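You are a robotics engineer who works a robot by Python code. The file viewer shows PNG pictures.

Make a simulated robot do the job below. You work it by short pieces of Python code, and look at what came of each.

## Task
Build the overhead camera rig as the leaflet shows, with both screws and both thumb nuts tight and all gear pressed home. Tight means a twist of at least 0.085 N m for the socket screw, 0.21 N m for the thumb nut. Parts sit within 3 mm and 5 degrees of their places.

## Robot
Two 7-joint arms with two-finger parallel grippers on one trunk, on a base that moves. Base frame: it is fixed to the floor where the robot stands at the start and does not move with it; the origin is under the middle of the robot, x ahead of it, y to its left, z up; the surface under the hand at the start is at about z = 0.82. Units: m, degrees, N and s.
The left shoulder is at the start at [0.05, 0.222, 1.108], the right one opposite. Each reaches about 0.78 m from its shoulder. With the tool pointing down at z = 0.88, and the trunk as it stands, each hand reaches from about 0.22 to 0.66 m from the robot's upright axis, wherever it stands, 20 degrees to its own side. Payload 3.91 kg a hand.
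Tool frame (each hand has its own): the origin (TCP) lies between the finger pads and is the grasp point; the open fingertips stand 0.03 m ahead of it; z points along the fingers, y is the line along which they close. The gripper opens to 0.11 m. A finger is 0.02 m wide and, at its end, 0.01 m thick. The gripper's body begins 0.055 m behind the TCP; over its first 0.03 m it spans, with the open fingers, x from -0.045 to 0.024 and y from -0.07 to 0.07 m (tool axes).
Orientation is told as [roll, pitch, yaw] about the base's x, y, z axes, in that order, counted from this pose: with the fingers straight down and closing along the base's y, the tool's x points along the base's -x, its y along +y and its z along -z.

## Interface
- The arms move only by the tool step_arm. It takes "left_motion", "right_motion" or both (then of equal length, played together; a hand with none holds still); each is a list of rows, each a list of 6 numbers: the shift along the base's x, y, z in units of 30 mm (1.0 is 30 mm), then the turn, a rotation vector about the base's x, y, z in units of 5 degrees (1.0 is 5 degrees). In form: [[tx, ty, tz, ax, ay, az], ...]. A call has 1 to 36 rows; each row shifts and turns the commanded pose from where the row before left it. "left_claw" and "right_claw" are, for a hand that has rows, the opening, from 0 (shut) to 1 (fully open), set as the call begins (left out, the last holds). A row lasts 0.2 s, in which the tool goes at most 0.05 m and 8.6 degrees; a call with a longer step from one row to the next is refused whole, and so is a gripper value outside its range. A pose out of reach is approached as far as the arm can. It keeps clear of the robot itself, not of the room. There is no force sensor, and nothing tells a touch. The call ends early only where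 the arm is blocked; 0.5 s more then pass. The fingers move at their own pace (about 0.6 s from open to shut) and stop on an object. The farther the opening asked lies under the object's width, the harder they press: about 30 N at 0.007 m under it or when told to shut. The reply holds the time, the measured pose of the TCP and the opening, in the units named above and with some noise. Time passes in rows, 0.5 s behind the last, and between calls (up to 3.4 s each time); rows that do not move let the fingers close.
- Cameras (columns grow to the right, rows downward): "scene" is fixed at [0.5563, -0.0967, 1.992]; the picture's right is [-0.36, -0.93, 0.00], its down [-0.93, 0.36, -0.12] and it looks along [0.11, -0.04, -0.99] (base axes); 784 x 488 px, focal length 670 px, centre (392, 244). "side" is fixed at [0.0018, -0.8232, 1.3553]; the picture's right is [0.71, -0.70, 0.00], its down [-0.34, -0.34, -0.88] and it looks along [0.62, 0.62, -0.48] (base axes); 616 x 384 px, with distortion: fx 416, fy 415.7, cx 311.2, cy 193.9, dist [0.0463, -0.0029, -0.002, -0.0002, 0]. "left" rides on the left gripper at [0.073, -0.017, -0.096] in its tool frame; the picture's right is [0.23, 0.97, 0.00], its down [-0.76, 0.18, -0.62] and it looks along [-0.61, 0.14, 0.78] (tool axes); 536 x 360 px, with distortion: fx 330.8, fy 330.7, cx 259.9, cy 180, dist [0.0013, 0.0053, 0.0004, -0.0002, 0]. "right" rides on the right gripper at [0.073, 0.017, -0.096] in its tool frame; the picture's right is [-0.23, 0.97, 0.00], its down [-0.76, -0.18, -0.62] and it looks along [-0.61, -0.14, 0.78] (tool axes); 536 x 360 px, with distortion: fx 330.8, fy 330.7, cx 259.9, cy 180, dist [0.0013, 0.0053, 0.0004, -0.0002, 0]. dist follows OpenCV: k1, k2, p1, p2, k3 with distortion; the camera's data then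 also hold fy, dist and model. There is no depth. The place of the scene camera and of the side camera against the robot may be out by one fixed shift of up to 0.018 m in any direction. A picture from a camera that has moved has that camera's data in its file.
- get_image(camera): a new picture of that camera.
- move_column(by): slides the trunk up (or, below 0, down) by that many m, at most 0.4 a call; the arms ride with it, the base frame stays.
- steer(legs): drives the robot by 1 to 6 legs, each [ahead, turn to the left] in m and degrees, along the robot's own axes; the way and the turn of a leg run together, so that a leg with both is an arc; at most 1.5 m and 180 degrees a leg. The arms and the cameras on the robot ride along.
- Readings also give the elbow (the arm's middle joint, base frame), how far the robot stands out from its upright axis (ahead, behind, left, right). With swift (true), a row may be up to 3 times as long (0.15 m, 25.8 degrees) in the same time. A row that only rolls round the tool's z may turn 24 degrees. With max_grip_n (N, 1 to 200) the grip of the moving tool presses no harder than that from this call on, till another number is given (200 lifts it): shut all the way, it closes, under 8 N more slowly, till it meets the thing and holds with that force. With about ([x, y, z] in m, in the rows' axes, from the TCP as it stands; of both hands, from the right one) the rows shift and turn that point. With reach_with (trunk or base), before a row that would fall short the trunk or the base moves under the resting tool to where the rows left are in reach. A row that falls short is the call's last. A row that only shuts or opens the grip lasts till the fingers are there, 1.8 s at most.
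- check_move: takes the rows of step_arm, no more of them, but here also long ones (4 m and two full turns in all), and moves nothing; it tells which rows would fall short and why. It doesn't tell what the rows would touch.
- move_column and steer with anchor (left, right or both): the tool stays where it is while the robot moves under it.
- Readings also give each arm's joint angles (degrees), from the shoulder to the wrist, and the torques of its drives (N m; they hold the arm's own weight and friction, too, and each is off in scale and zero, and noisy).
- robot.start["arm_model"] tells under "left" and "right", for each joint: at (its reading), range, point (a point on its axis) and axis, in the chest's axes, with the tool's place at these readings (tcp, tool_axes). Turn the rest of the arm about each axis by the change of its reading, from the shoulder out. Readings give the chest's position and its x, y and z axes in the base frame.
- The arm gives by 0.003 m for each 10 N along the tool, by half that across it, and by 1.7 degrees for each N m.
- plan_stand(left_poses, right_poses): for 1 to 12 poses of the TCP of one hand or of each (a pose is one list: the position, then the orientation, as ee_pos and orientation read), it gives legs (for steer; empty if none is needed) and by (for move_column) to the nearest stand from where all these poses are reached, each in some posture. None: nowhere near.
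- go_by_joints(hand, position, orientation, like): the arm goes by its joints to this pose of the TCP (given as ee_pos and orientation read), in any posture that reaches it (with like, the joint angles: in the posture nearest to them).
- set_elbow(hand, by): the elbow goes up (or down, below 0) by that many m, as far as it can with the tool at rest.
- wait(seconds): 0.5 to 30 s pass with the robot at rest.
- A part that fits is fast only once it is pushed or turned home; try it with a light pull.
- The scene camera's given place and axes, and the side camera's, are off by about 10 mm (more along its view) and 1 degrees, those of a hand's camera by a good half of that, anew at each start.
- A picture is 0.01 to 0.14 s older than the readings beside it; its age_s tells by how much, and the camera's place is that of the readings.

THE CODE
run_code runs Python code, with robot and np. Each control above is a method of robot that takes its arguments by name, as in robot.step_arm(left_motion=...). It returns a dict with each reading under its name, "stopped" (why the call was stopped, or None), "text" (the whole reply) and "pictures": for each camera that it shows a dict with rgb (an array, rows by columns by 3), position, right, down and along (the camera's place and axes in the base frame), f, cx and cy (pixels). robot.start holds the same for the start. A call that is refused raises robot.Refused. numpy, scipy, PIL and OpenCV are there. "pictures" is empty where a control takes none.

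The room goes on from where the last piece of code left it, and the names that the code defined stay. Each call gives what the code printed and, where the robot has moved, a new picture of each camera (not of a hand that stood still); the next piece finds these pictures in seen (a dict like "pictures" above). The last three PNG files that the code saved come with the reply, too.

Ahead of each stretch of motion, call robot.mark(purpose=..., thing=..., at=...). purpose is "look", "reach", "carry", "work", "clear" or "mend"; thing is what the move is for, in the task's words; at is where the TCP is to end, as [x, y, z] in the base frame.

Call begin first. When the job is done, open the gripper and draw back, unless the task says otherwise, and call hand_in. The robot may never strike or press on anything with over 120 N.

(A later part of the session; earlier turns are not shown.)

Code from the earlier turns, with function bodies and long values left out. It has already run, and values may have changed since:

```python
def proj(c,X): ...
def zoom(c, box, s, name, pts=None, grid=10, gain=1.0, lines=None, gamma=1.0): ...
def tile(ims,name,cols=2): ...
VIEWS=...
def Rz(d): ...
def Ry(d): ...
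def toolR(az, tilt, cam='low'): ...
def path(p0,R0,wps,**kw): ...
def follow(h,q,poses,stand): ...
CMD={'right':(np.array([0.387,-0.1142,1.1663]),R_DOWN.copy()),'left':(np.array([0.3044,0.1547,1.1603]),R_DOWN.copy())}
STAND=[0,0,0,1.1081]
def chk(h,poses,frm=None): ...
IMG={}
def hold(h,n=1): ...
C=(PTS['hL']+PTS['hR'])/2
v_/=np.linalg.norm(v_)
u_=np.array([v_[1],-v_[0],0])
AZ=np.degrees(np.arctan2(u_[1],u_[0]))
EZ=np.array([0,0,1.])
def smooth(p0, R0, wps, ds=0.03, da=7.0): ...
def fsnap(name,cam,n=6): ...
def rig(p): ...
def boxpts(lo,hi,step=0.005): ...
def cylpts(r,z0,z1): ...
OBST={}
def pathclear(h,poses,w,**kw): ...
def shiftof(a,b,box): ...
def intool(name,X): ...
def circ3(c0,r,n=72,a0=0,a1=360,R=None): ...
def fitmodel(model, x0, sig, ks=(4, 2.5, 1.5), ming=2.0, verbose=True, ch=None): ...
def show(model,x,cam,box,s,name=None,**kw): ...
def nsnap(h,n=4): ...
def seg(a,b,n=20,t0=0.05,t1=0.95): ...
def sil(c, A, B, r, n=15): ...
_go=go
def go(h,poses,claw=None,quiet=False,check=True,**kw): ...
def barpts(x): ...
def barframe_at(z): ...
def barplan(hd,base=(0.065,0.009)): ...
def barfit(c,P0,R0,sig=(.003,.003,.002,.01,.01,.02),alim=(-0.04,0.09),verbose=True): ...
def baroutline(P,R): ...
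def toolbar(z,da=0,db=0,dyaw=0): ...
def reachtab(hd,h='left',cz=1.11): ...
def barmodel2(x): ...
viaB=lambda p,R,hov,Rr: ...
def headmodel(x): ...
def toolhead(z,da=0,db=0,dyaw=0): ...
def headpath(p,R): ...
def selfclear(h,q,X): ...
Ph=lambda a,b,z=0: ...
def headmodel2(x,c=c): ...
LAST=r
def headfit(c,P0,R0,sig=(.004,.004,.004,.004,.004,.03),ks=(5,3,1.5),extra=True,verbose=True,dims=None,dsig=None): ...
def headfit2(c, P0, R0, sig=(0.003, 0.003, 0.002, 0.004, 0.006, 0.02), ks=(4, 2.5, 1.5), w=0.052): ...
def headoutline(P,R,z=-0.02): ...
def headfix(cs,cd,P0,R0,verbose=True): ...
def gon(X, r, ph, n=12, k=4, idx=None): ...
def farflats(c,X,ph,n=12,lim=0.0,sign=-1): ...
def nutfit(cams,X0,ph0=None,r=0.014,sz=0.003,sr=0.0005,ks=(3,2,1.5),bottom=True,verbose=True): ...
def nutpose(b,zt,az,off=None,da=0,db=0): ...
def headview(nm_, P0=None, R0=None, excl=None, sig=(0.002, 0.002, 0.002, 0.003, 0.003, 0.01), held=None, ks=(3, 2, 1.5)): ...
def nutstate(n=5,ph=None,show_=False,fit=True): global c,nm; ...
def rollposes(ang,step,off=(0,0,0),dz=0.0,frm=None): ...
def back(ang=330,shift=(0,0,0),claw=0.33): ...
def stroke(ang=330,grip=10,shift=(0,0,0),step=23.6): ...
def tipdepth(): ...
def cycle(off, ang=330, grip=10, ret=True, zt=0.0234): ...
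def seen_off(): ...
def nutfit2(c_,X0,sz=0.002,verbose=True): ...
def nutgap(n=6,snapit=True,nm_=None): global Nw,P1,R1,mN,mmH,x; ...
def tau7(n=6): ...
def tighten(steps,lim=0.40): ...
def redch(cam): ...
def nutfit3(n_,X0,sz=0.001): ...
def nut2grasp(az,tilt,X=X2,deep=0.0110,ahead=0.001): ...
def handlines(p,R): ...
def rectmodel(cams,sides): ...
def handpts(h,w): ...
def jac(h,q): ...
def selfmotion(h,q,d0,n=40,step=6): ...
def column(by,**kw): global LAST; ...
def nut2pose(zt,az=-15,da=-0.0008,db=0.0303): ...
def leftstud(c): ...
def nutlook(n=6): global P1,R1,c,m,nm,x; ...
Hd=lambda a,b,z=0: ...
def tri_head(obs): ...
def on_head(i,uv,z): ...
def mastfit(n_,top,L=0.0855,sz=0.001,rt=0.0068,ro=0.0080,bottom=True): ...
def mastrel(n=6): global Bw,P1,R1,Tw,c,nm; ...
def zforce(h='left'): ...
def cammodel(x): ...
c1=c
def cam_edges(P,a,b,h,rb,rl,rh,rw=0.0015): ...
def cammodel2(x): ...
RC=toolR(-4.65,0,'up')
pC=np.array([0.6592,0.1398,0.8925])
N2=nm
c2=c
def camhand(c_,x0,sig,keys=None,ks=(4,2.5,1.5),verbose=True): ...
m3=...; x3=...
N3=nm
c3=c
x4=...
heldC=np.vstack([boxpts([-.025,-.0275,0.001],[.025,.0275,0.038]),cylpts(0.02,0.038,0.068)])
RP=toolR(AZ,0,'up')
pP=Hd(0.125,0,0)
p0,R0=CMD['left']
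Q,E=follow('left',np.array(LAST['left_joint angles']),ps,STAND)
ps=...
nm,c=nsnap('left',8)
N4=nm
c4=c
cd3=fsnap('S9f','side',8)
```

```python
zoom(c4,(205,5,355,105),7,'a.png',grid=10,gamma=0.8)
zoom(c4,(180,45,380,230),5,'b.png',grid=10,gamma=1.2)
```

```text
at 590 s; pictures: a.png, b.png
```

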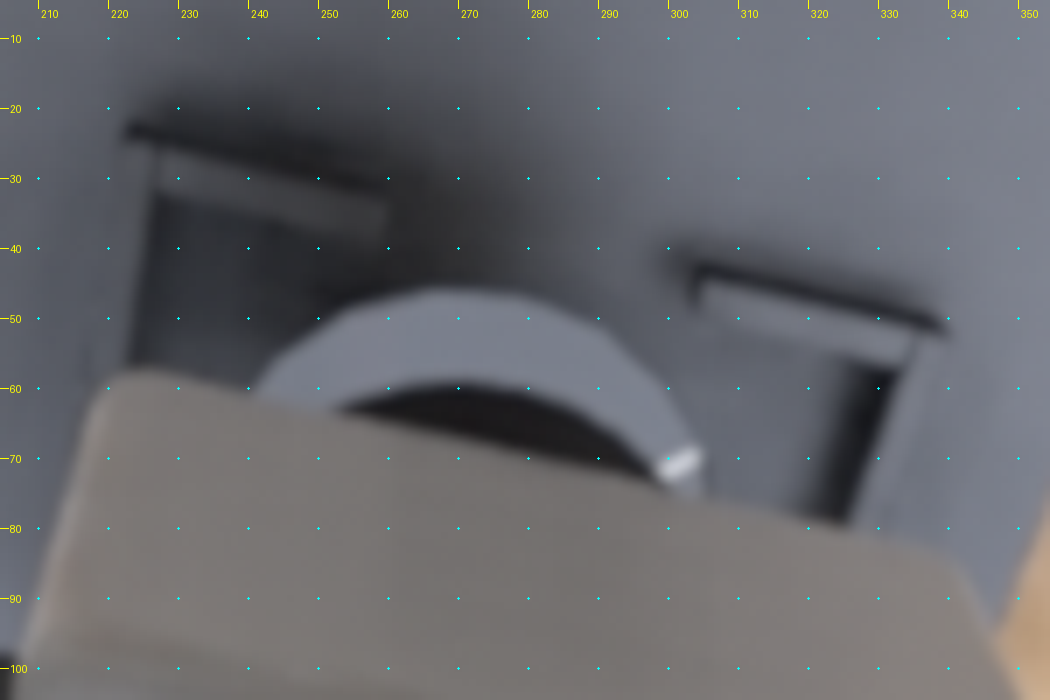

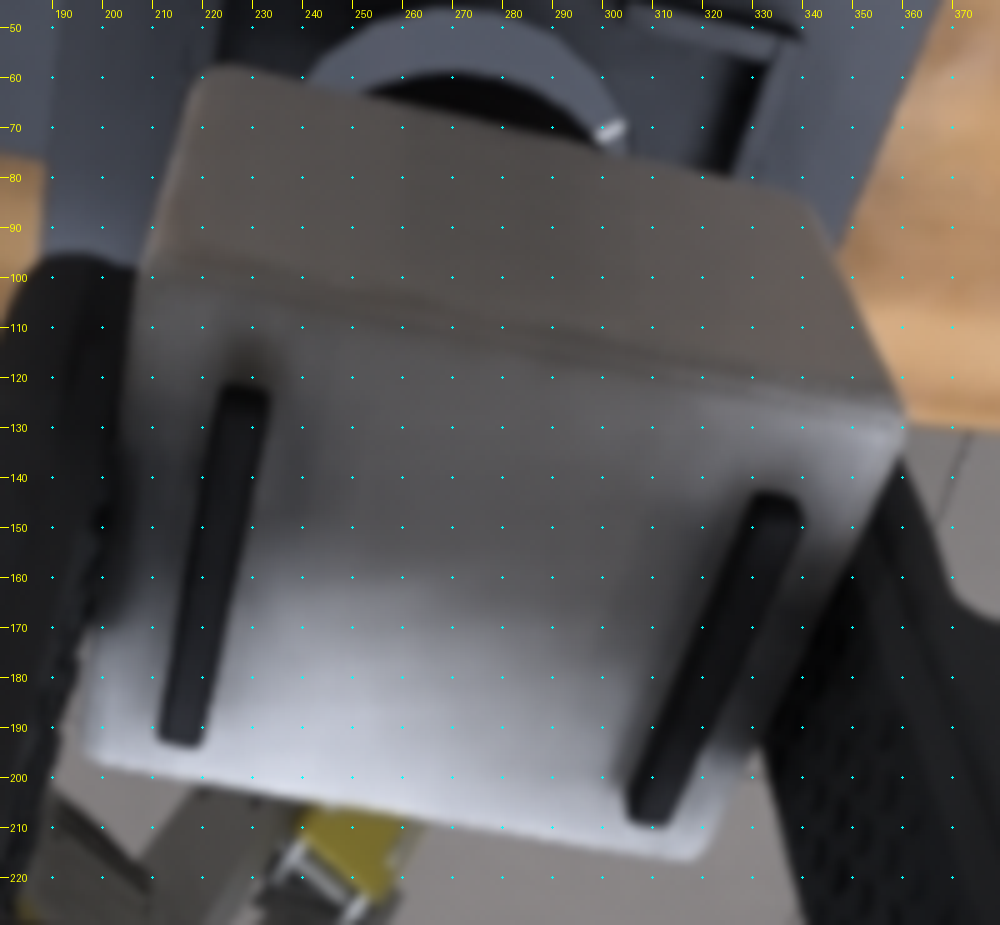

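```python
def silpick(c_,A,B,r,ctr,n=15,t0=0.05,t1=0.95):
    A=np.array(A);B=np.array(B); A,B=A+(B-A)*t0,A+(B-A)*t1
    s=sil(c_,A,B,r,n); u0=proj(c_,ctr)[0]; return s[int(np.argmax([np.linalg.norm(proj(c_,e).mean(0)-u0) for e in s]))]
def camheld(c_,keys=None):
    def m(x):
        R=Rz(np.degrees(x[3]))@Ry(np.degrees(x[14])); P=lambda a,b,z=0:x[:3]+R@np.array([a,b,z])
        a,b,h,rb,rl,rh,rw,r,lr,ll=x[4:14]; ctr=P(0,0,-h/2); A,B=a-r,b-r
        E=dict(farbot=silpick(c_,P(A,-B,-h+r),P(A,B,-h+r),r,ctr,20),near=silpick(c_,P(-A,-B,-r),P(-A,B,-r),r,ctr,20),vr=silpick(c_,P(A,-B,-r),P(A,-B,-h+r),r,ctr,10),vl=silpick(c_,P(A,B,-r),P(A,B,-h+r),r,ctr,10),
               tr=silpick(c_,P(A,-B,-r),P(-A,-B,-r),r,ctr,15),tl=silpick(c_,P(A,B,-r),P(-A,B,-r),r,ctr,15),lens=circ3(P(0,0,-h-ll),lr,15,-30,30,R))
        for s_ in(1,-1):
            E['ro%d'%s_]=seg(P(-rl,s_*(rb+rw),rh),P(rl,s_*(rb+rw),rh),15,.1,.9); E['ri%d'%s_]=seg(P(-rl,s_*(rb-rw),0),P(rl,s_*(rb-rw),0),15,.1,.9)
            E['rn%d'%s_]=seg(P(-rl,s_*(rb-rw),rh),P(-rl,s_*(rb+rw),rh),3,.3,.7); E['rf%d'%s_]=seg(P(rl,s_*(rb-rw),0),P(rl,s_*(rb+rw),0),3,.3,.7)
        return [(c_,e,0) for k,e in E.items() if keys is None or k in keys]
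    return m
V=VIEWS[N4]; X0=V['p']+V['R']@np.array([0.0007,0.0002,0.0015]); mC=camheld(c4)
x5=fitmodel(mC,[*X0,np.radians(AZ),0.025,0.028,0.036,0.0196,0.016,0.0025,0.0017,0.0025,0.020,0.028,0],[.002,.002,.002,.02,.001,.0002,.002,.001,.001,.0005,.0005,.001,.001,.002,.005],ks=(3,2,1.5),ming=1.0)
print(np.round(x5*1000,1),np.degrees(x5[3]),intool(N4,x5[:3]),rig(x5[:3]))
def pocketmodel(c_,a_hole=(-50,50)):
    def m(x):
        R=Rz(np.degrees(x[3])); P=lambda a,b,z=0:x[:3]+R@np.array([a,b,z]); ia,ib,t,rh,hr=x[4:9]
        E=[circ3(P(0,0),hr,25,*a_hole,R),seg(P(0.0,-0.046),P(0.05,-0.046),20),seg(P(-0.005,0.046),P(0.01,0.046),6)]
        for s_ in(1,-1):
            E+=[seg(P(ia+t,s_*0.013,rh),P(ia+t,s_*ib,rh),10),seg(P(ia,s_*0.015,rh),P(ia,s_*ib,rh),8,.05,.8),seg(P(ia,s_*ib,rh),P(0.010,s_*ib,rh),8,.1,.9)]
        return [(c_,e,0) for e in E]
    return m
mP=pocketmodel(c4); X0=Hd(0.125,0,-0.02)
x6=fitmodel(mP,[*X0,np.radians(AZ),0.0255,0.029,0.003,0.004,0.0217],[.002,.002,.001,.01,.001,.001,.0005,.0005,.0003],ks=(3,2,1.5),ming=1.0)
print(np.round(x6*1000,1),np.degrees(x6[3]),rig(x6[:3]),rig(X0))
tile([show(mC,x5,c4,(180,5,380,230),4),show(mP,x6,c4,(180,5,380,230),4,gamma=0.7)],'a.png')
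```

```text
fit n 172 / 177 inl 163 med 0.09 sd [0.97 0.08 1.32 2.05 0.34 0.36 0.69 0.25 0.24 0.23 0.04 0.42 0.57 1.65 4.32]
[ 514.4 -113.  1142.8 -202.    24.3   28.1   41.1   19.3   15.9    2.1    1.9    5.2   18.9   23.6   -1.6] -11.572891050155949 [ 0.0018 -0.0002 -0.0001] [-123.98    0.73  311.5 ]
fit n 103 / 103 inl 95 med 0.15 sd [0.54 0.12 0.3  2.33 0.57 0.17 0.11 0.84 0.48]
[ 512.8 -113.3 1059.9 -205.1   27.4   28.9    3.2    5.7   21.4] -11.749417707231926 [-125.51    0.11  228.56] [-125.09   -0.69  228.61]
at 590 s; pictures: a.png
```

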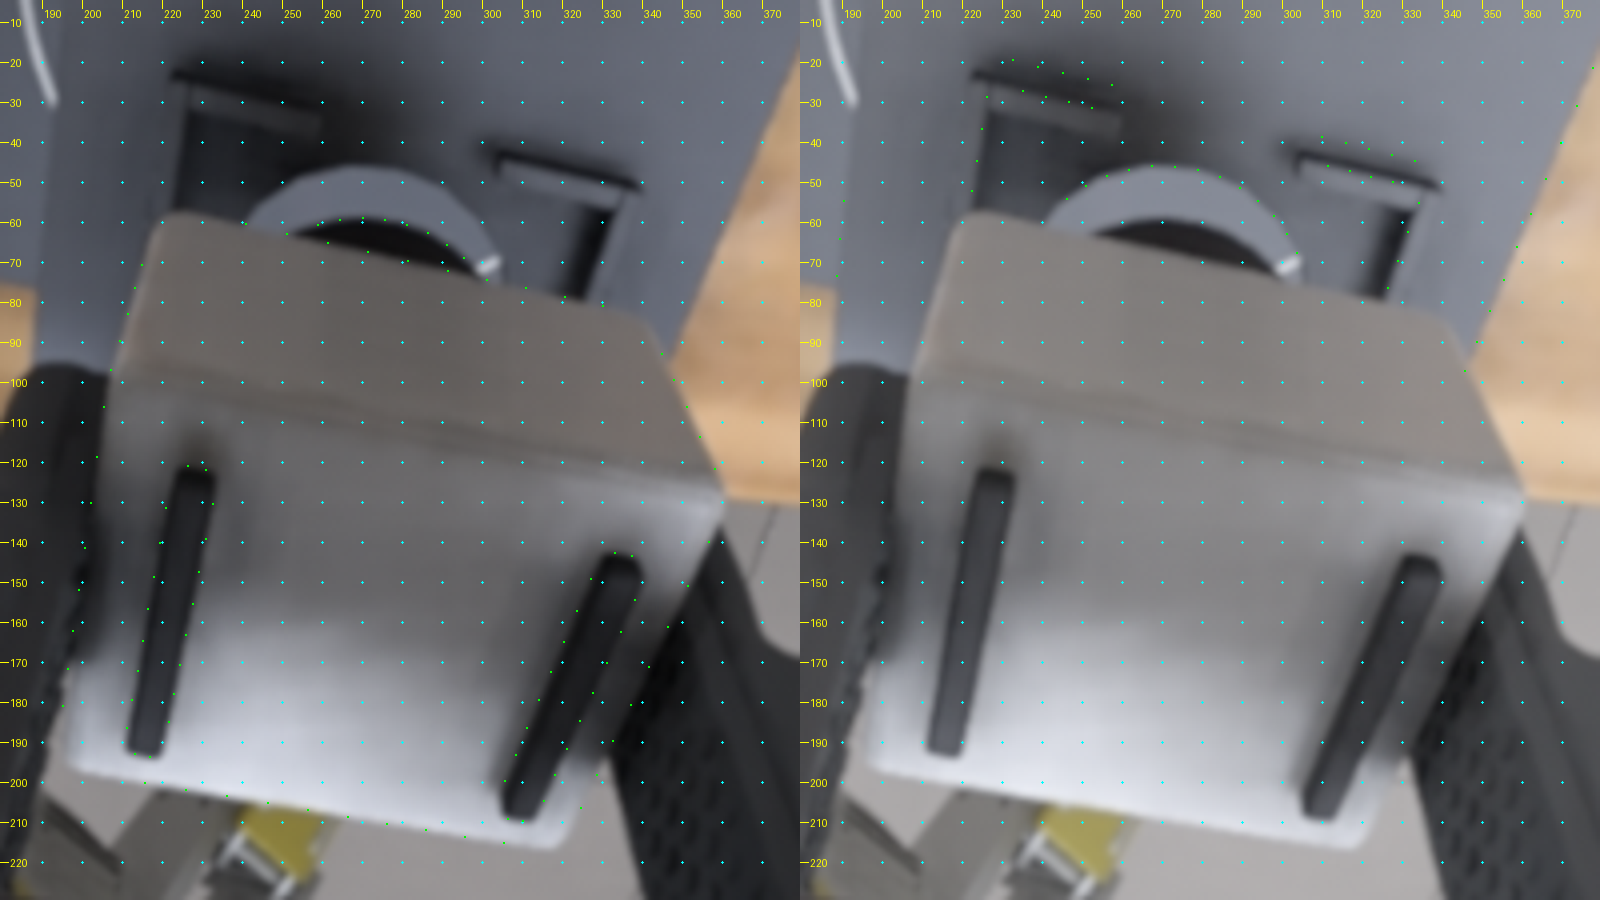

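```python
def camjoint(x):
    out=[]
    for c_,keys,dd in((c1,['farbot','vr','tl','ro1','ri1','rn1','rf1','ro-1','ri-1','rn-1','rf-1'],x[15:18]),(c2,['farbot','vr','vl','tl','lens','ro1','ri1','rn1','rf1','ro-1','ri-1','rn-1','rf-1'],np.zeros(3))):
        y=x[:15].copy(); y[:3]+=dd; out+=camheld(c_,keys)(y)
    y=x[:15].copy(); V3,V4=VIEWS[N2],VIEWS[N4]; y[:3]=V4['p']+V4['R']@(intool(N2,x[:3])+x[18:21]); y[3]+=x[21]
    return out+camheld(c4,['farbot','near','vr','vl','tr','lens','ro1','ri1','rn1','rf1','ro-1','ri-1','rn-1','rf-1'])(y)
x7=fitmodel(camjoint,[0.6594,0.141,0.890,-0.080,0.024,0.028,0.038,0.0195,0.016,0.002,0.0018,0.003,0.019,0.026,0, 0,0,0, 0,0.0002,0.0002,np.radians(AZ+4.6)],[.002,.002,.003,.02,.001,.0005,.002,.001,.001,.0005,.0005,.001,.001,.002,.002, .0004,.0004,.0004,.0003,.0003,.0003,.01],ks=(3,2,1.5),ming=1.0)
print(np.round(x7*1000,1)); Cin=intool(N2,x7[:3])+x7[18:21]; V=VIEWS[N4]; Cw=V['p']+V['R']@Cin; print(Cin,rig(Cw),np.degrees(x7[3]+x7[21]))
x6=fitmodel(mP,[*x6[:4],0.0245,0.029,0.003,0.004,0.0215],[.002,.002,.001,.01,.001,.001,.0005,.0005,.0003],ks=(2,1.5),ming=1.0)
print(np.round(x6*1000,1),np.degrees(x6[3]),rig(x6[:3]))
# side view overlay
R=Rz(AZ); a,b,h=x7[4:7]; P=lambda a_,b_,z=0:Cw+R@np.array([a_,b_,z]); Pk=lambda a_,b_,z=0:x6[:3]+R@np.array([a_,b_,z])
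L=[proj(cd3,[P(-a,b),P(-a,-b),P(a,-b),P(a,-b,-h),P(-a,-b,-h),P(-a,b,-h),P(-a,b)]),proj(cd3,circ3(P(0,0,-h-x7[13]),x7[12],30)),proj(cd3,circ3(Pk(0,0),0.0215,30)),proj(cd3,[Pk(-.0275,.032,.004),Pk(-.0275,-.032,.004),Pk(.0275,-.032,.004),Pk(.0275,.032,.004),Pk(-.0275,.032,.004)])]
tile([show(camjoint,x7,c4,(180,5,380,230),4),show(mP,x6,c4,(180,5,380,230),4,gamma=0.7)],'a.png')
zoom(cd3,(205,70,275,140),12,'b.png',grid=10,gamma=0.7,lines=L)
```

```text
fit n 418 / 421 inl 390 med 0.12 sd [0.48 0.1  0.67 1.68 0.2  0.18 0.45 0.12 0.12 0.15 0.02 0.34 0.45 1.59 1.82 0.12 0.05 0.4  0.09 0.04 0.15 2.59]
[ 660.7  141.2  892.2  -79.    23.9   27.9   41.3   19.3   15.8    2.1    1.9    4.6   19.3   21.4   -0.1   -1.2   -0.3   -0.1    0.1    0.1    0.  -120.9]
[ 0.0021 -0.0003 -0.0003] [-123.72    0.8   311.75] -11.452443438826798
fit n 103 / 103 inl 102 med 0.09 sd [0.34 0.09 0.3  1.9  0.38 0.17 0.1  0.8  0.29]
[ 512.8 -113.3 1060.1 -200.7   24.7   28.8    2.8    6.1   21.4] -11.497159183846156 [-125.43    0.08  228.8 ]
at 590 s; pictures: a.png, b.png
```

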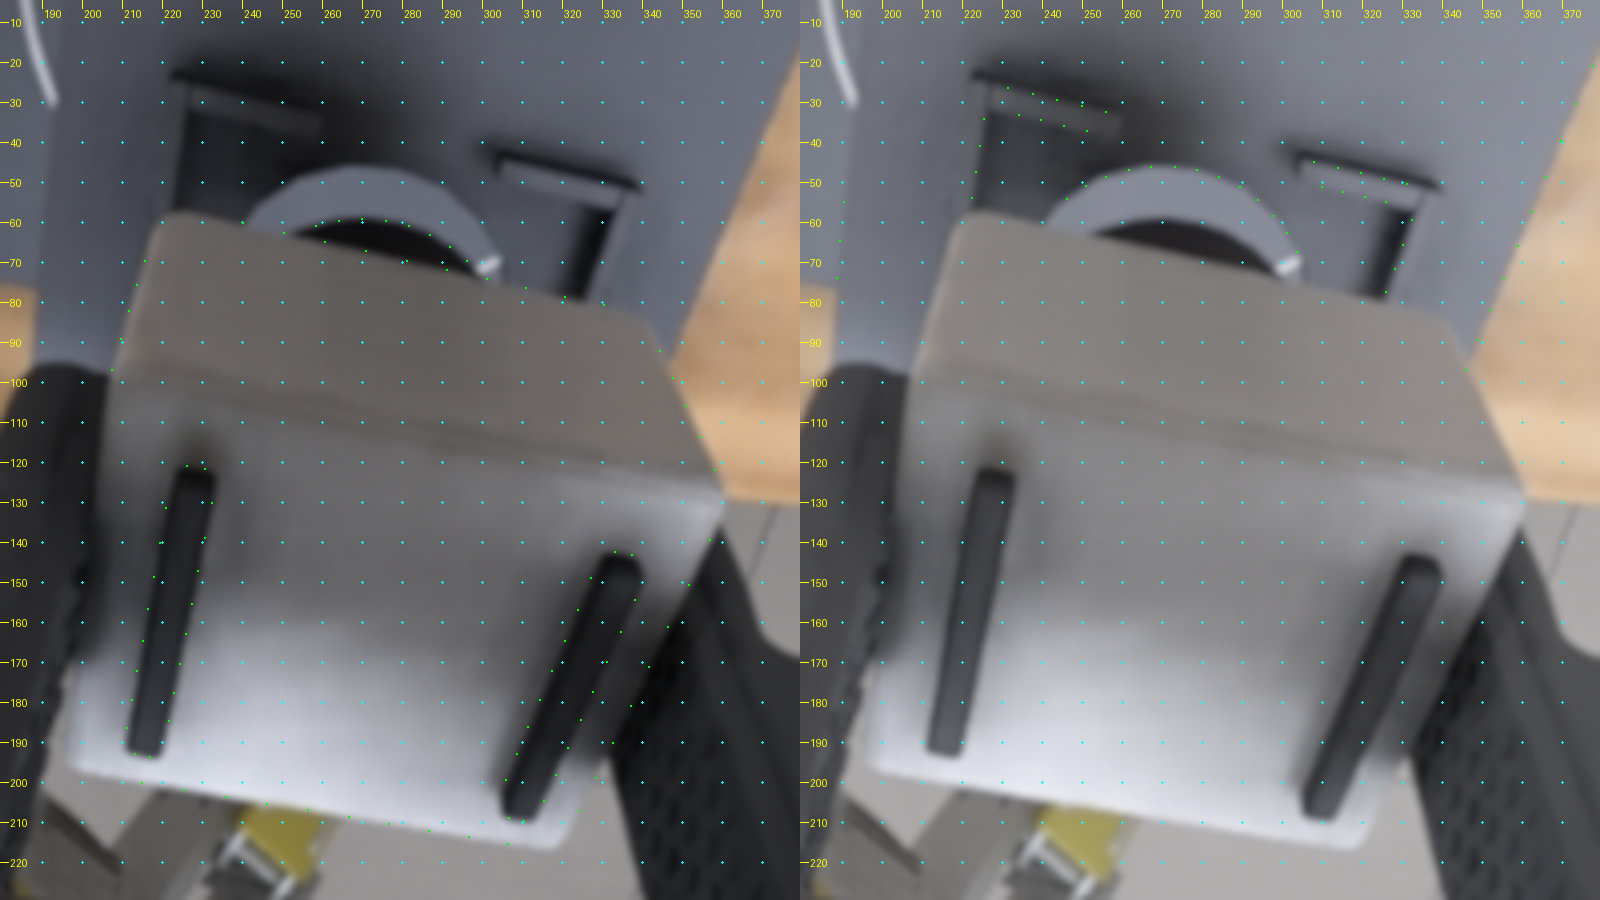

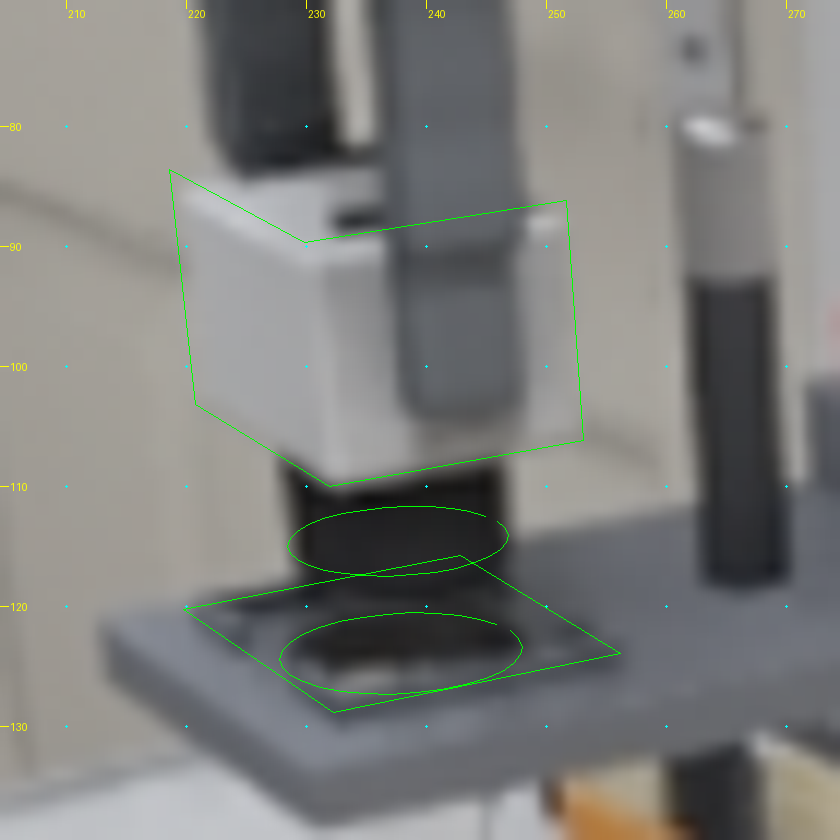

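```python
p0,R0=CMD['left']; d=-u_*0.0013-v_*0.0006
go('left',[(p0+d-EZ*0.008,R0),(p0+d-EZ*0.018,R0),(p0+d-EZ*0.027,R0),(p0+d-EZ*0.033,R0)],check=False)
def camrel(n=6,hole=False):
    global nm,c,xk,xq,mk_,mq
    nm,c=nsnap('left',n); V=VIEWS[nm]; Cw=V['p']+V['R']@Cin
    y=x7[:15].copy(); y[:3]=Cw; y[3]=np.radians(-11.45)
    mq=camheld(c,['near','vr','vl','tr','ro1','ri1','rn1','rf1','ro-1','ri-1','rn-1','rf-1'])
    xq=fitmodel(mq,y,[.0005,.0005,.0005,.01]+[1e-5]*10+[.003],ks=(2,1.5),ming=1.0)
    def mk_(x):
        R=Rz(np.degrees(x[3])); P=lambda a,b,z=0:x[:3]+R@np.array([a,b,z]); ia,ib,t,rh,hr=x6[4:9]
        E=[seg(P(0.01,-0.046),P(0.055,-0.046),20),seg(P(0.015,0.046),P(0.055,0.046),20)]
        for s_ in(1,-1): E+=[seg(P(ia+t,s_*0.014,rh),P(ia+t,s_*ib,rh),10)]
        return [(c,e,0) for e in E]
    xk=fitmodel(mk_,x6[:4],[.001,.001,.0005,.005],ks=(2,1.5),ming=1.0)
    print('camera top',rig(xq[:3]),np.degrees(xq[3]).round(2),'pocket',rig(xk[:3]),np.degrees(xk[3]).round(2),'diff',np.round(rig(xq[:3])-rig(xk[:3]),2),'zerr %.1f'%((V['p'][2]-CMD['left'][0][2])*1000),'F',zforce().round(1))
camrel(8)
tile([show(mq,xq,c,(170,5,400,230),3.5),show(mk_,xk,c,(170,5,400,230),3.5,gamma=0.7)],'a.png')
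zoom(c,(190,20,380,120),6,'b.png',gamma=0.7)
```

```text
t=591.7 left cmd [ 0.5116 -0.1147  1.1103] meas-cmd [ 0.8 -0.6 -0.8] [ 0.18 -0.14 -0.13] fk-cmd [ 0.   1.2 -0. ] [ 0.15 -0.23 -0.1 ] open 0.0559
   q [ -17.6  136.2   38.5  100.3  134.9  -92.9 -106.5] tau [7.58, 4.75, 5.04, -5.42, -0.13, -0.04, -0.02] chest z 1.0639 stopped: None
L162 cam-cmd [0.5 2.  0.1] [ 0.08 -0.27 -0.1 ]
fit n 126 / 127 inl 118 med 0.13 sd [0.1  0.03 0.11 2.11 0.01 0.01 0.01 0.01 0.01 0.01 0.01 0.01 0.01 0.01 2.61]
fit n 50 / 60 inl 48 med 0.10 sd [0.1  0.09 0.17 2.93]
camera top [-124.07   -0.4   279.04] -11.48 pocket [-125.2    -0.37  228.74] -11.77 diff [ 1.13 -0.03 50.3 ] zerr -0.3 F [-1.2 -5.4 23.7]
at 592 s; pictures: scene, left, side, a.png, b.png
```

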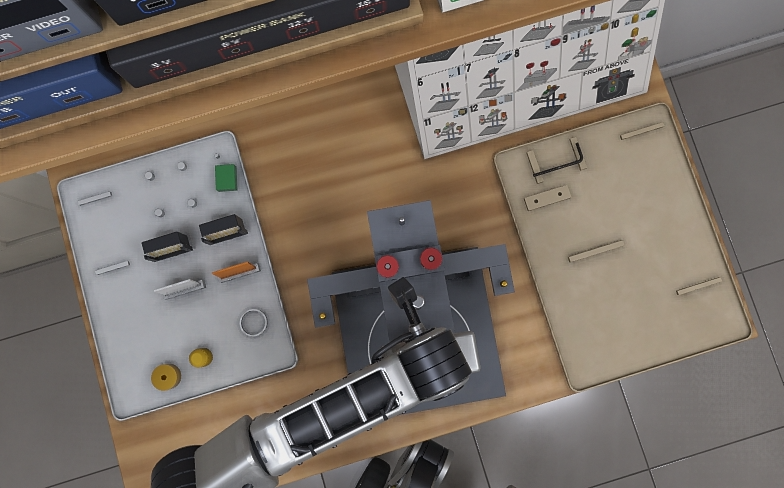

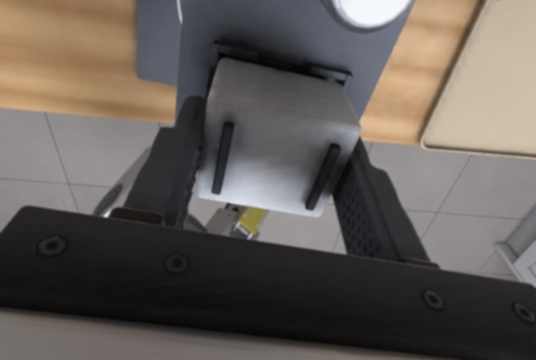

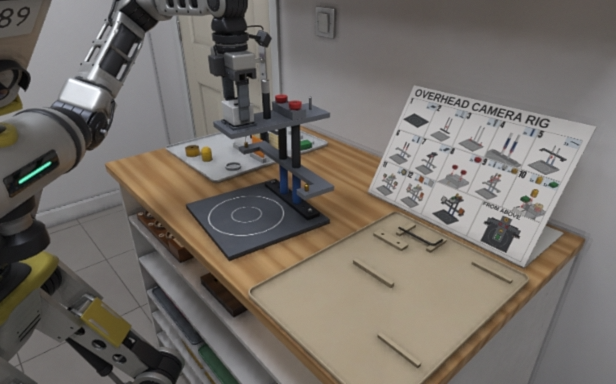

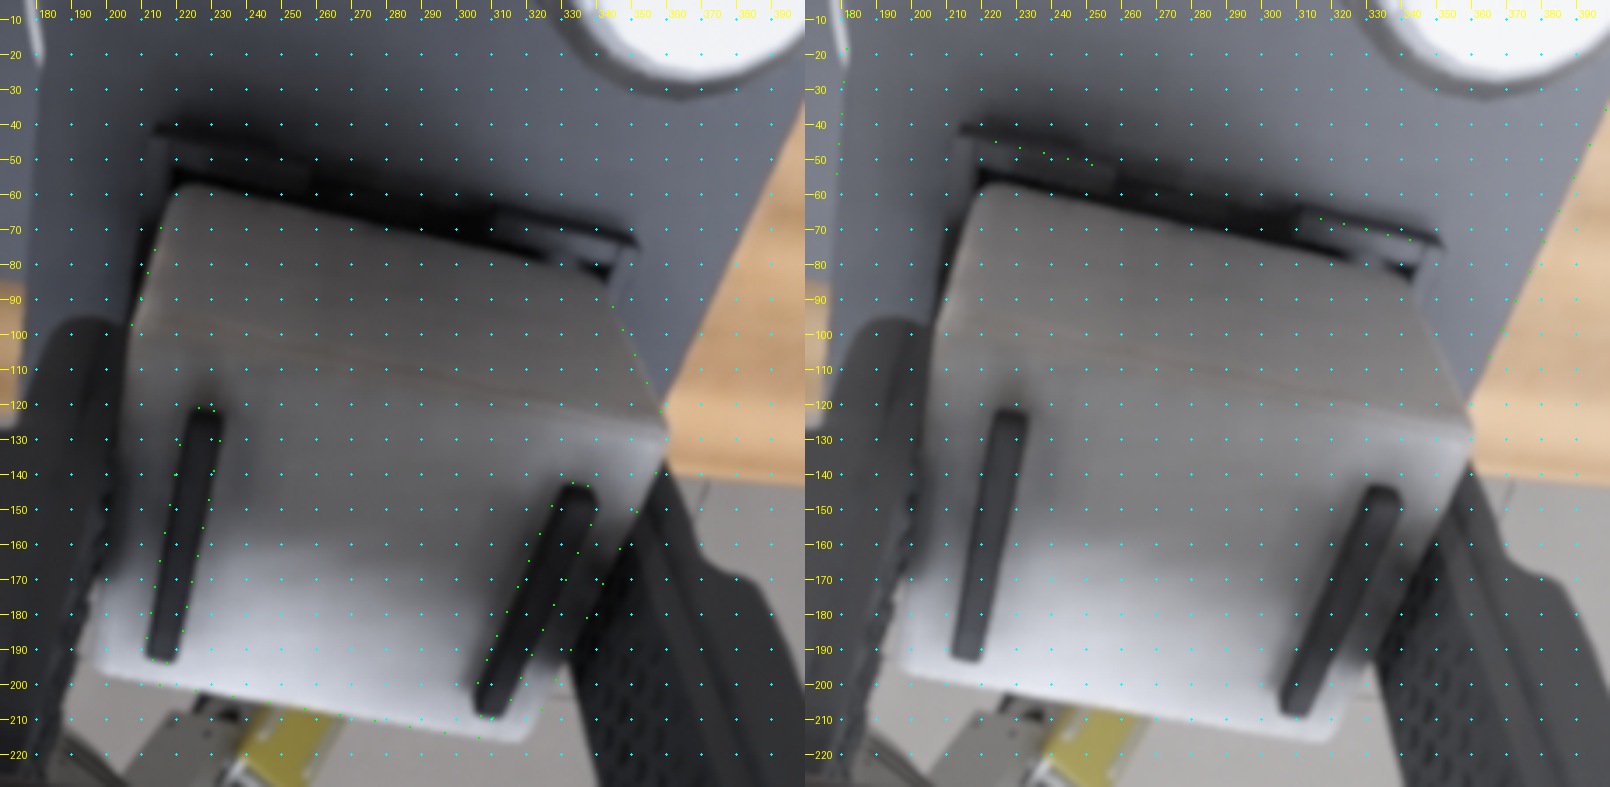

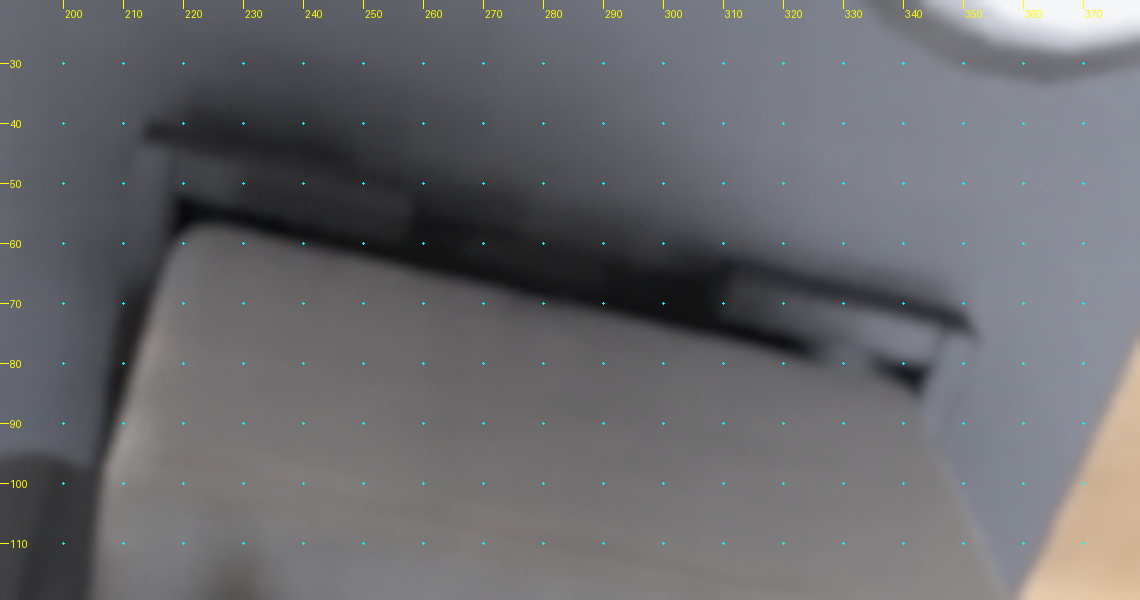

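```python
F0=zforce(); NC0=nm
p0,R0=CMD['left']; d=-u_*0.001; R1_=Rz(-0.2)@R0
go('left',[(p0+d-EZ*0.002,R1_),(p0+d-EZ*0.0055,R1_),(p0+d-EZ*0.0095,R1_)],check=False)
camrel(8); print(zforce()-F0,shiftof(IMG[NC0],IMG[nm],(215,105,345,205)))
zoom(c,(190,20,380,120),6,'b.png',gamma=0.7)
```

```text
t=592.6 left cmd [ 0.5106 -0.1145  1.1008] meas-cmd [0.4 0.1 1.2] [ 0.06 -0.22  0.17] fk-cmd [0.5 0.7 1.7] [ 0.05 -0.25  0.16] open 0.0559
   q [ -17.9  135.7   38.2  101.6  134.3  -91.7 -105.9] tau [7.64, 4.14, 4.23, -4.25, 0.0, 0.05, -0.1] chest z 1.064 stopped: None
L163 cam-cmd [0.3 1.6 1.4] [-0.02 -0.2   0.21]
fit n 125 / 127 inl 120 med 0.12 sd [0.1  0.03 0.11 2.05 0.01 0.01 0.01 0.01 0.01 0.01 0.01 0.01 0.01 0.01 2.92]
fit n 52 / 60 inl 47 med 0.11 sd [0.08 0.08 0.14 2.31]
camera top [-125.11   -0.49  271.26] -11.46 pocket [-125.41    0.02  228.43] -11.67 diff [ 0.3  -0.51 42.83] zerr 1.4 F [-2.  -2.5 22. ]
[-0.8668  2.9552 -1.6198] [-0.0504  0.0429]
at 593 s; pictures: scene, left, side, b.png
```

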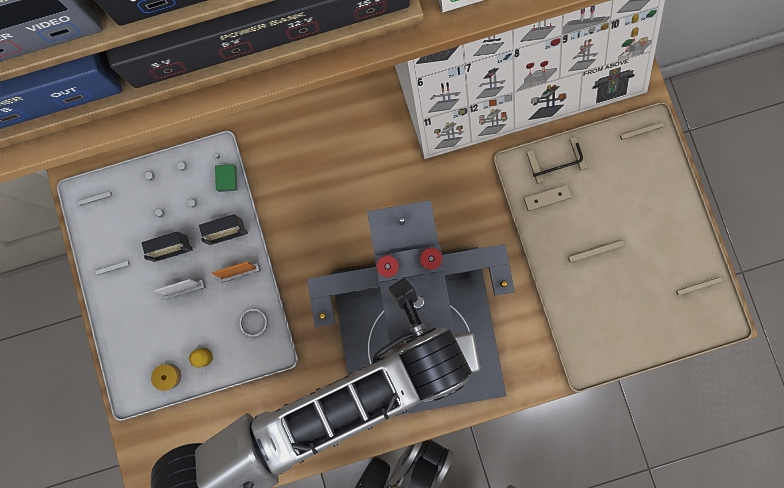

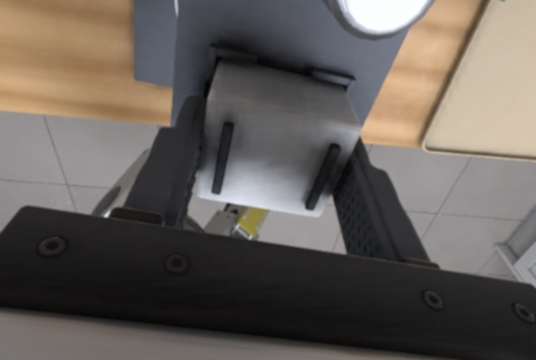

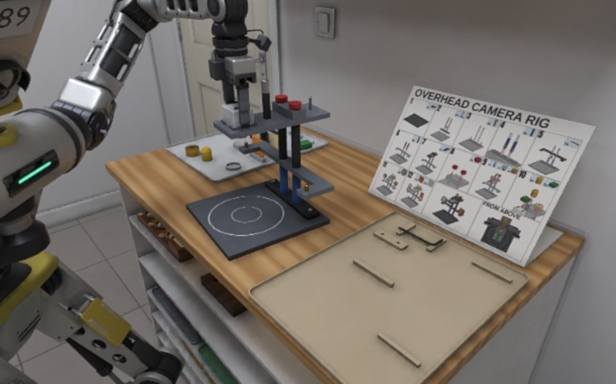

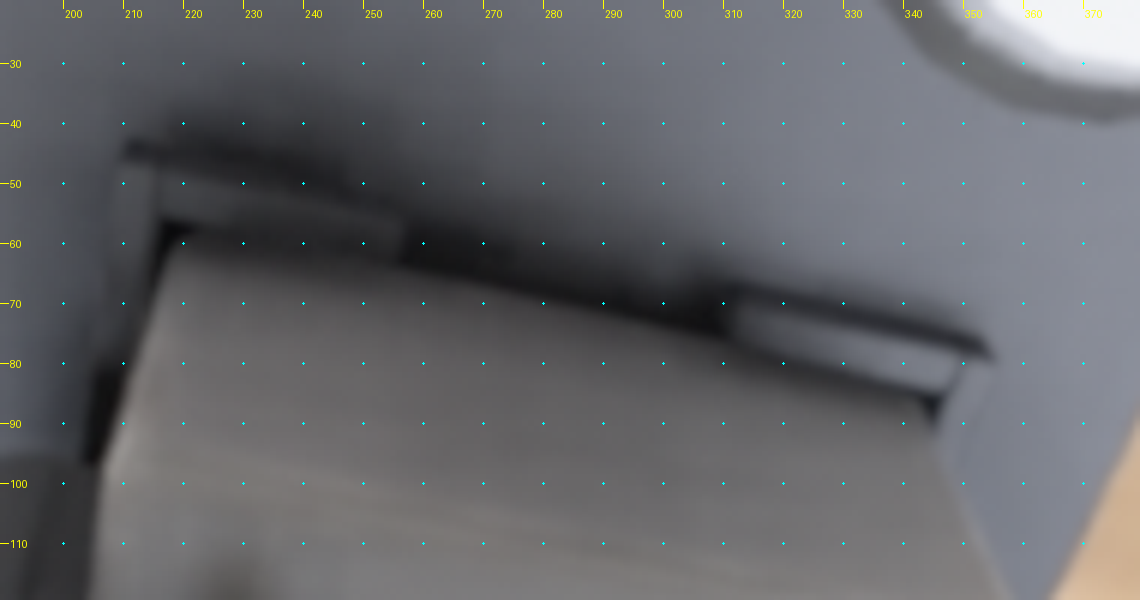

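```python
robot.mark(purpose='work',thing='white camera: press home',at=list(CMD['left'][0]-EZ*0.002))
p0,R0=CMD['left']
_go('left',[(p0-EZ*0.0025,R0),(p0-EZ*0.005,R0)],None,True)
camrel(8); print(zforce()-F0,shiftof(IMG[NC0],IMG[nm],(215,105,345,205)))
cd3=fsnap('S9g','side',8)
zoom(c,(190,20,380,120),6,'b.png',gamma=0.7)
zoom(cd3,(205,80,275,145),12,'a.png',grid=10,gamma=0.7)
```

```text
L164 cam-cmd [0.1 1.5 6.1] [-0.05 -0.32  0.2 ]
fit n 125 / 127 inl 119 med 0.11 sd [0.1  0.03 0.11 2.03 0.01 0.01 0.01 0.01 0.01 0.01 0.01 0.01 0.01 0.01 3.38]
fit n 52 / 60 inl 49 med 0.11 sd [0.08 0.08 0.14 2.43]
camera top [-125.12   -0.5   270.96] -11.49 pocket [-125.34    0.02  228.25] -11.72 diff [ 0.22 -0.52 42.71] zerr 6.1 F [-3.5 -5.  11.3]
[ -2.3138   0.4013 -12.345 ] [0.0185 0.0321]
at 593 s; pictures: scene, side, b.png, a.png
```

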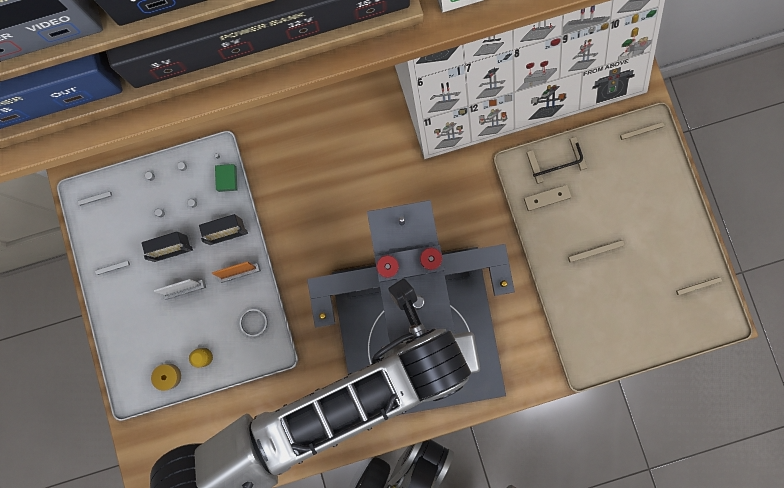

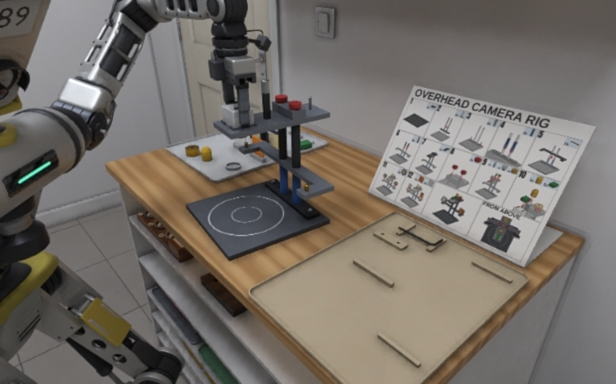

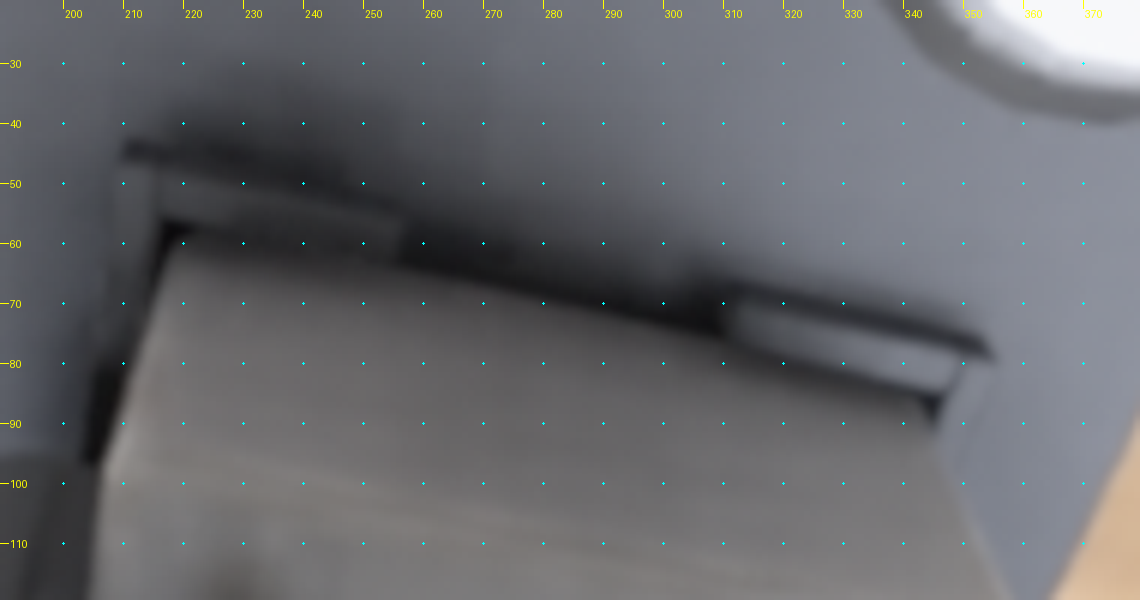

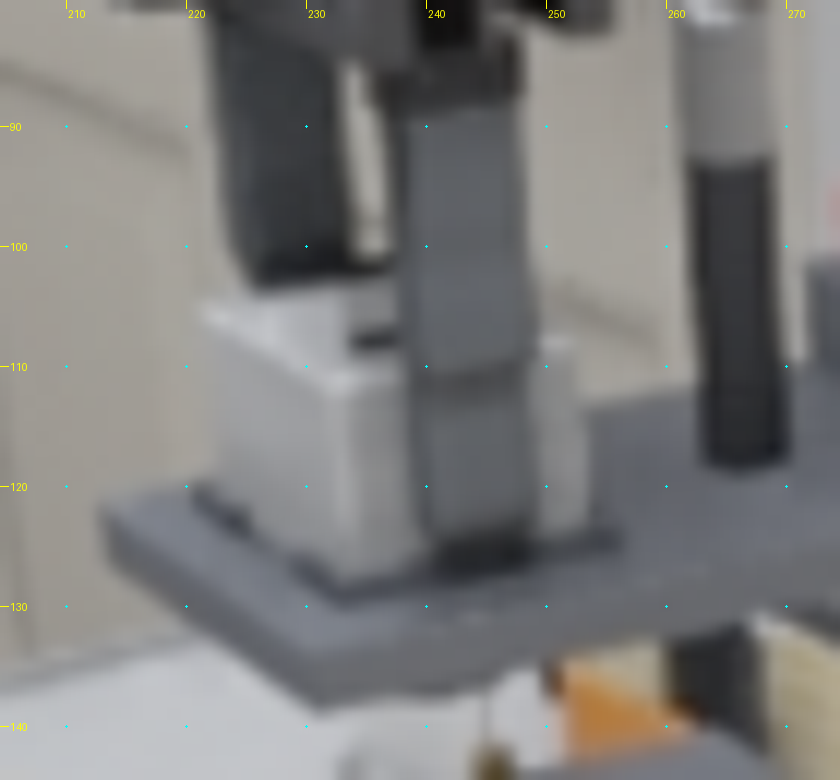

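```python
p0,R0=CMD['left']
_go('left',[(p0+EZ*0.005,R0),(p0+EZ*0.009,R0)],None,True)
camrel(8); print(zforce()-F0,shiftof(IMG[NC0],IMG[nm],(215,105,345,205)))
zoom(c,(190,20,380,120),6,'b.png',gamma=0.7)
```

```text
L165 cam-cmd [ 0.1  2.2 -1.2] [ 0.24 -0.31  0.13]
fit n 126 / 127 inl 118 med 0.13 sd [0.1  0.03 0.11 2.11 0.01 0.01 0.01 0.01 0.01 0.01 0.01 0.01 0.01 0.01 2.38]
fit n 52 / 60 inl 50 med 0.13 sd [0.08 0.08 0.15 2.33]
camera top [-125.48   -0.71  273.11] -11.46 pocket [-125.87   -0.22  228.23] -11.72 diff [ 0.39 -0.49 44.88] zerr -0.7 F [-1.7 -3.7 25.7]
[-0.5198  1.7047  2.0292] [-0.0102  0.0498]
at 594 s; pictures: scene, side, b.png
```

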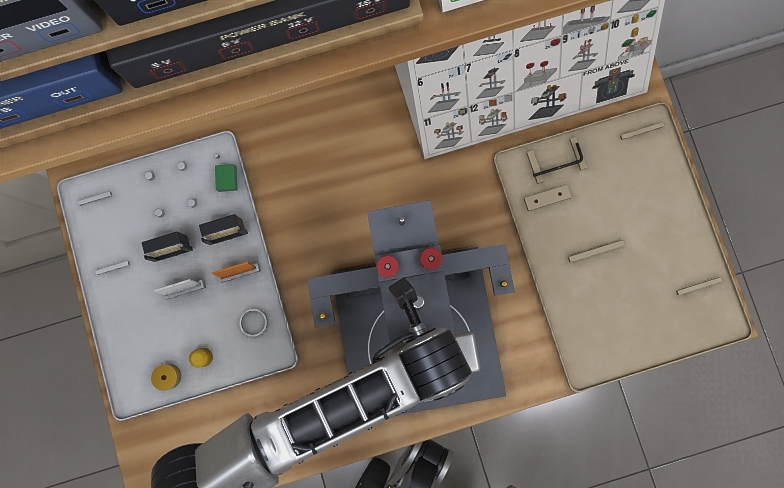

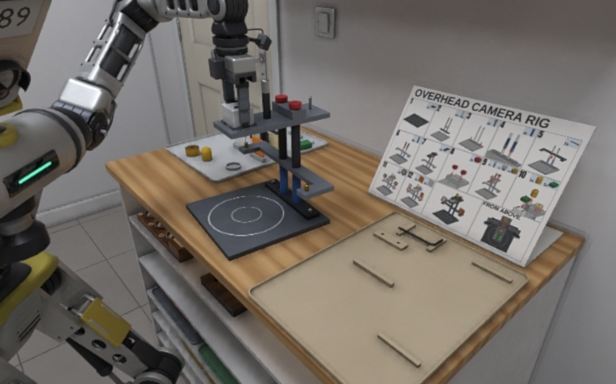

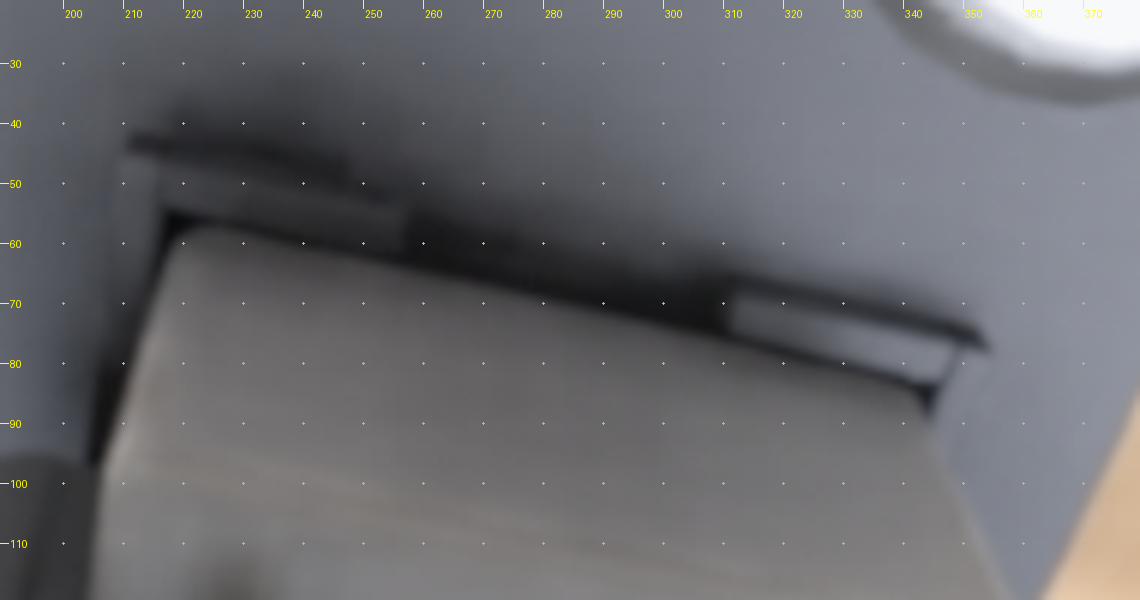

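```python
robot.mark(purpose='work',thing='white camera: press home',at=list(CMD['left'][0]-EZ*0.004))
p0,R0=CMD['left']; dd=v_*0.0003
_go('left',[(p0+dd-EZ*0.004,R0),(p0+dd-EZ*0.008,R0),(p0+dd-EZ*0.012,R0)],None,True)
camrel(8); print(zforce()-F0,shiftof(IMG[NC0],IMG[nm],(215,105,345,205)))
zoom(c,(190,20,380,120),6,'b.png',gamma=0.7)
```

```text
L166 cam-cmd [-0.1  0.6  8. ] [-0.02 -0.49  0.11]
fit n 125 / 127 inl 118 med 0.11 sd [0.1  0.03 0.11 2.03 0.01 0.01 0.01 0.01 0.01 0.01 0.01 0.01 0.01 0.01 3.36]
fit n 49 / 60 inl 46 med 0.11 sd [0.09 0.08 0.16 2.35]
camera top [-124.65   -1.08  270.43] -11.59 pocket [-124.77   -0.59  228.  ] -11.71 diff [ 0.12 -0.49 42.43] zerr 8.6 F [-4.4 -5.3  5.6]
[ -3.2379   0.1563 -18.0616] [-0.0658  0.1254]
at 595 s; pictures: scene, side, b.png
```

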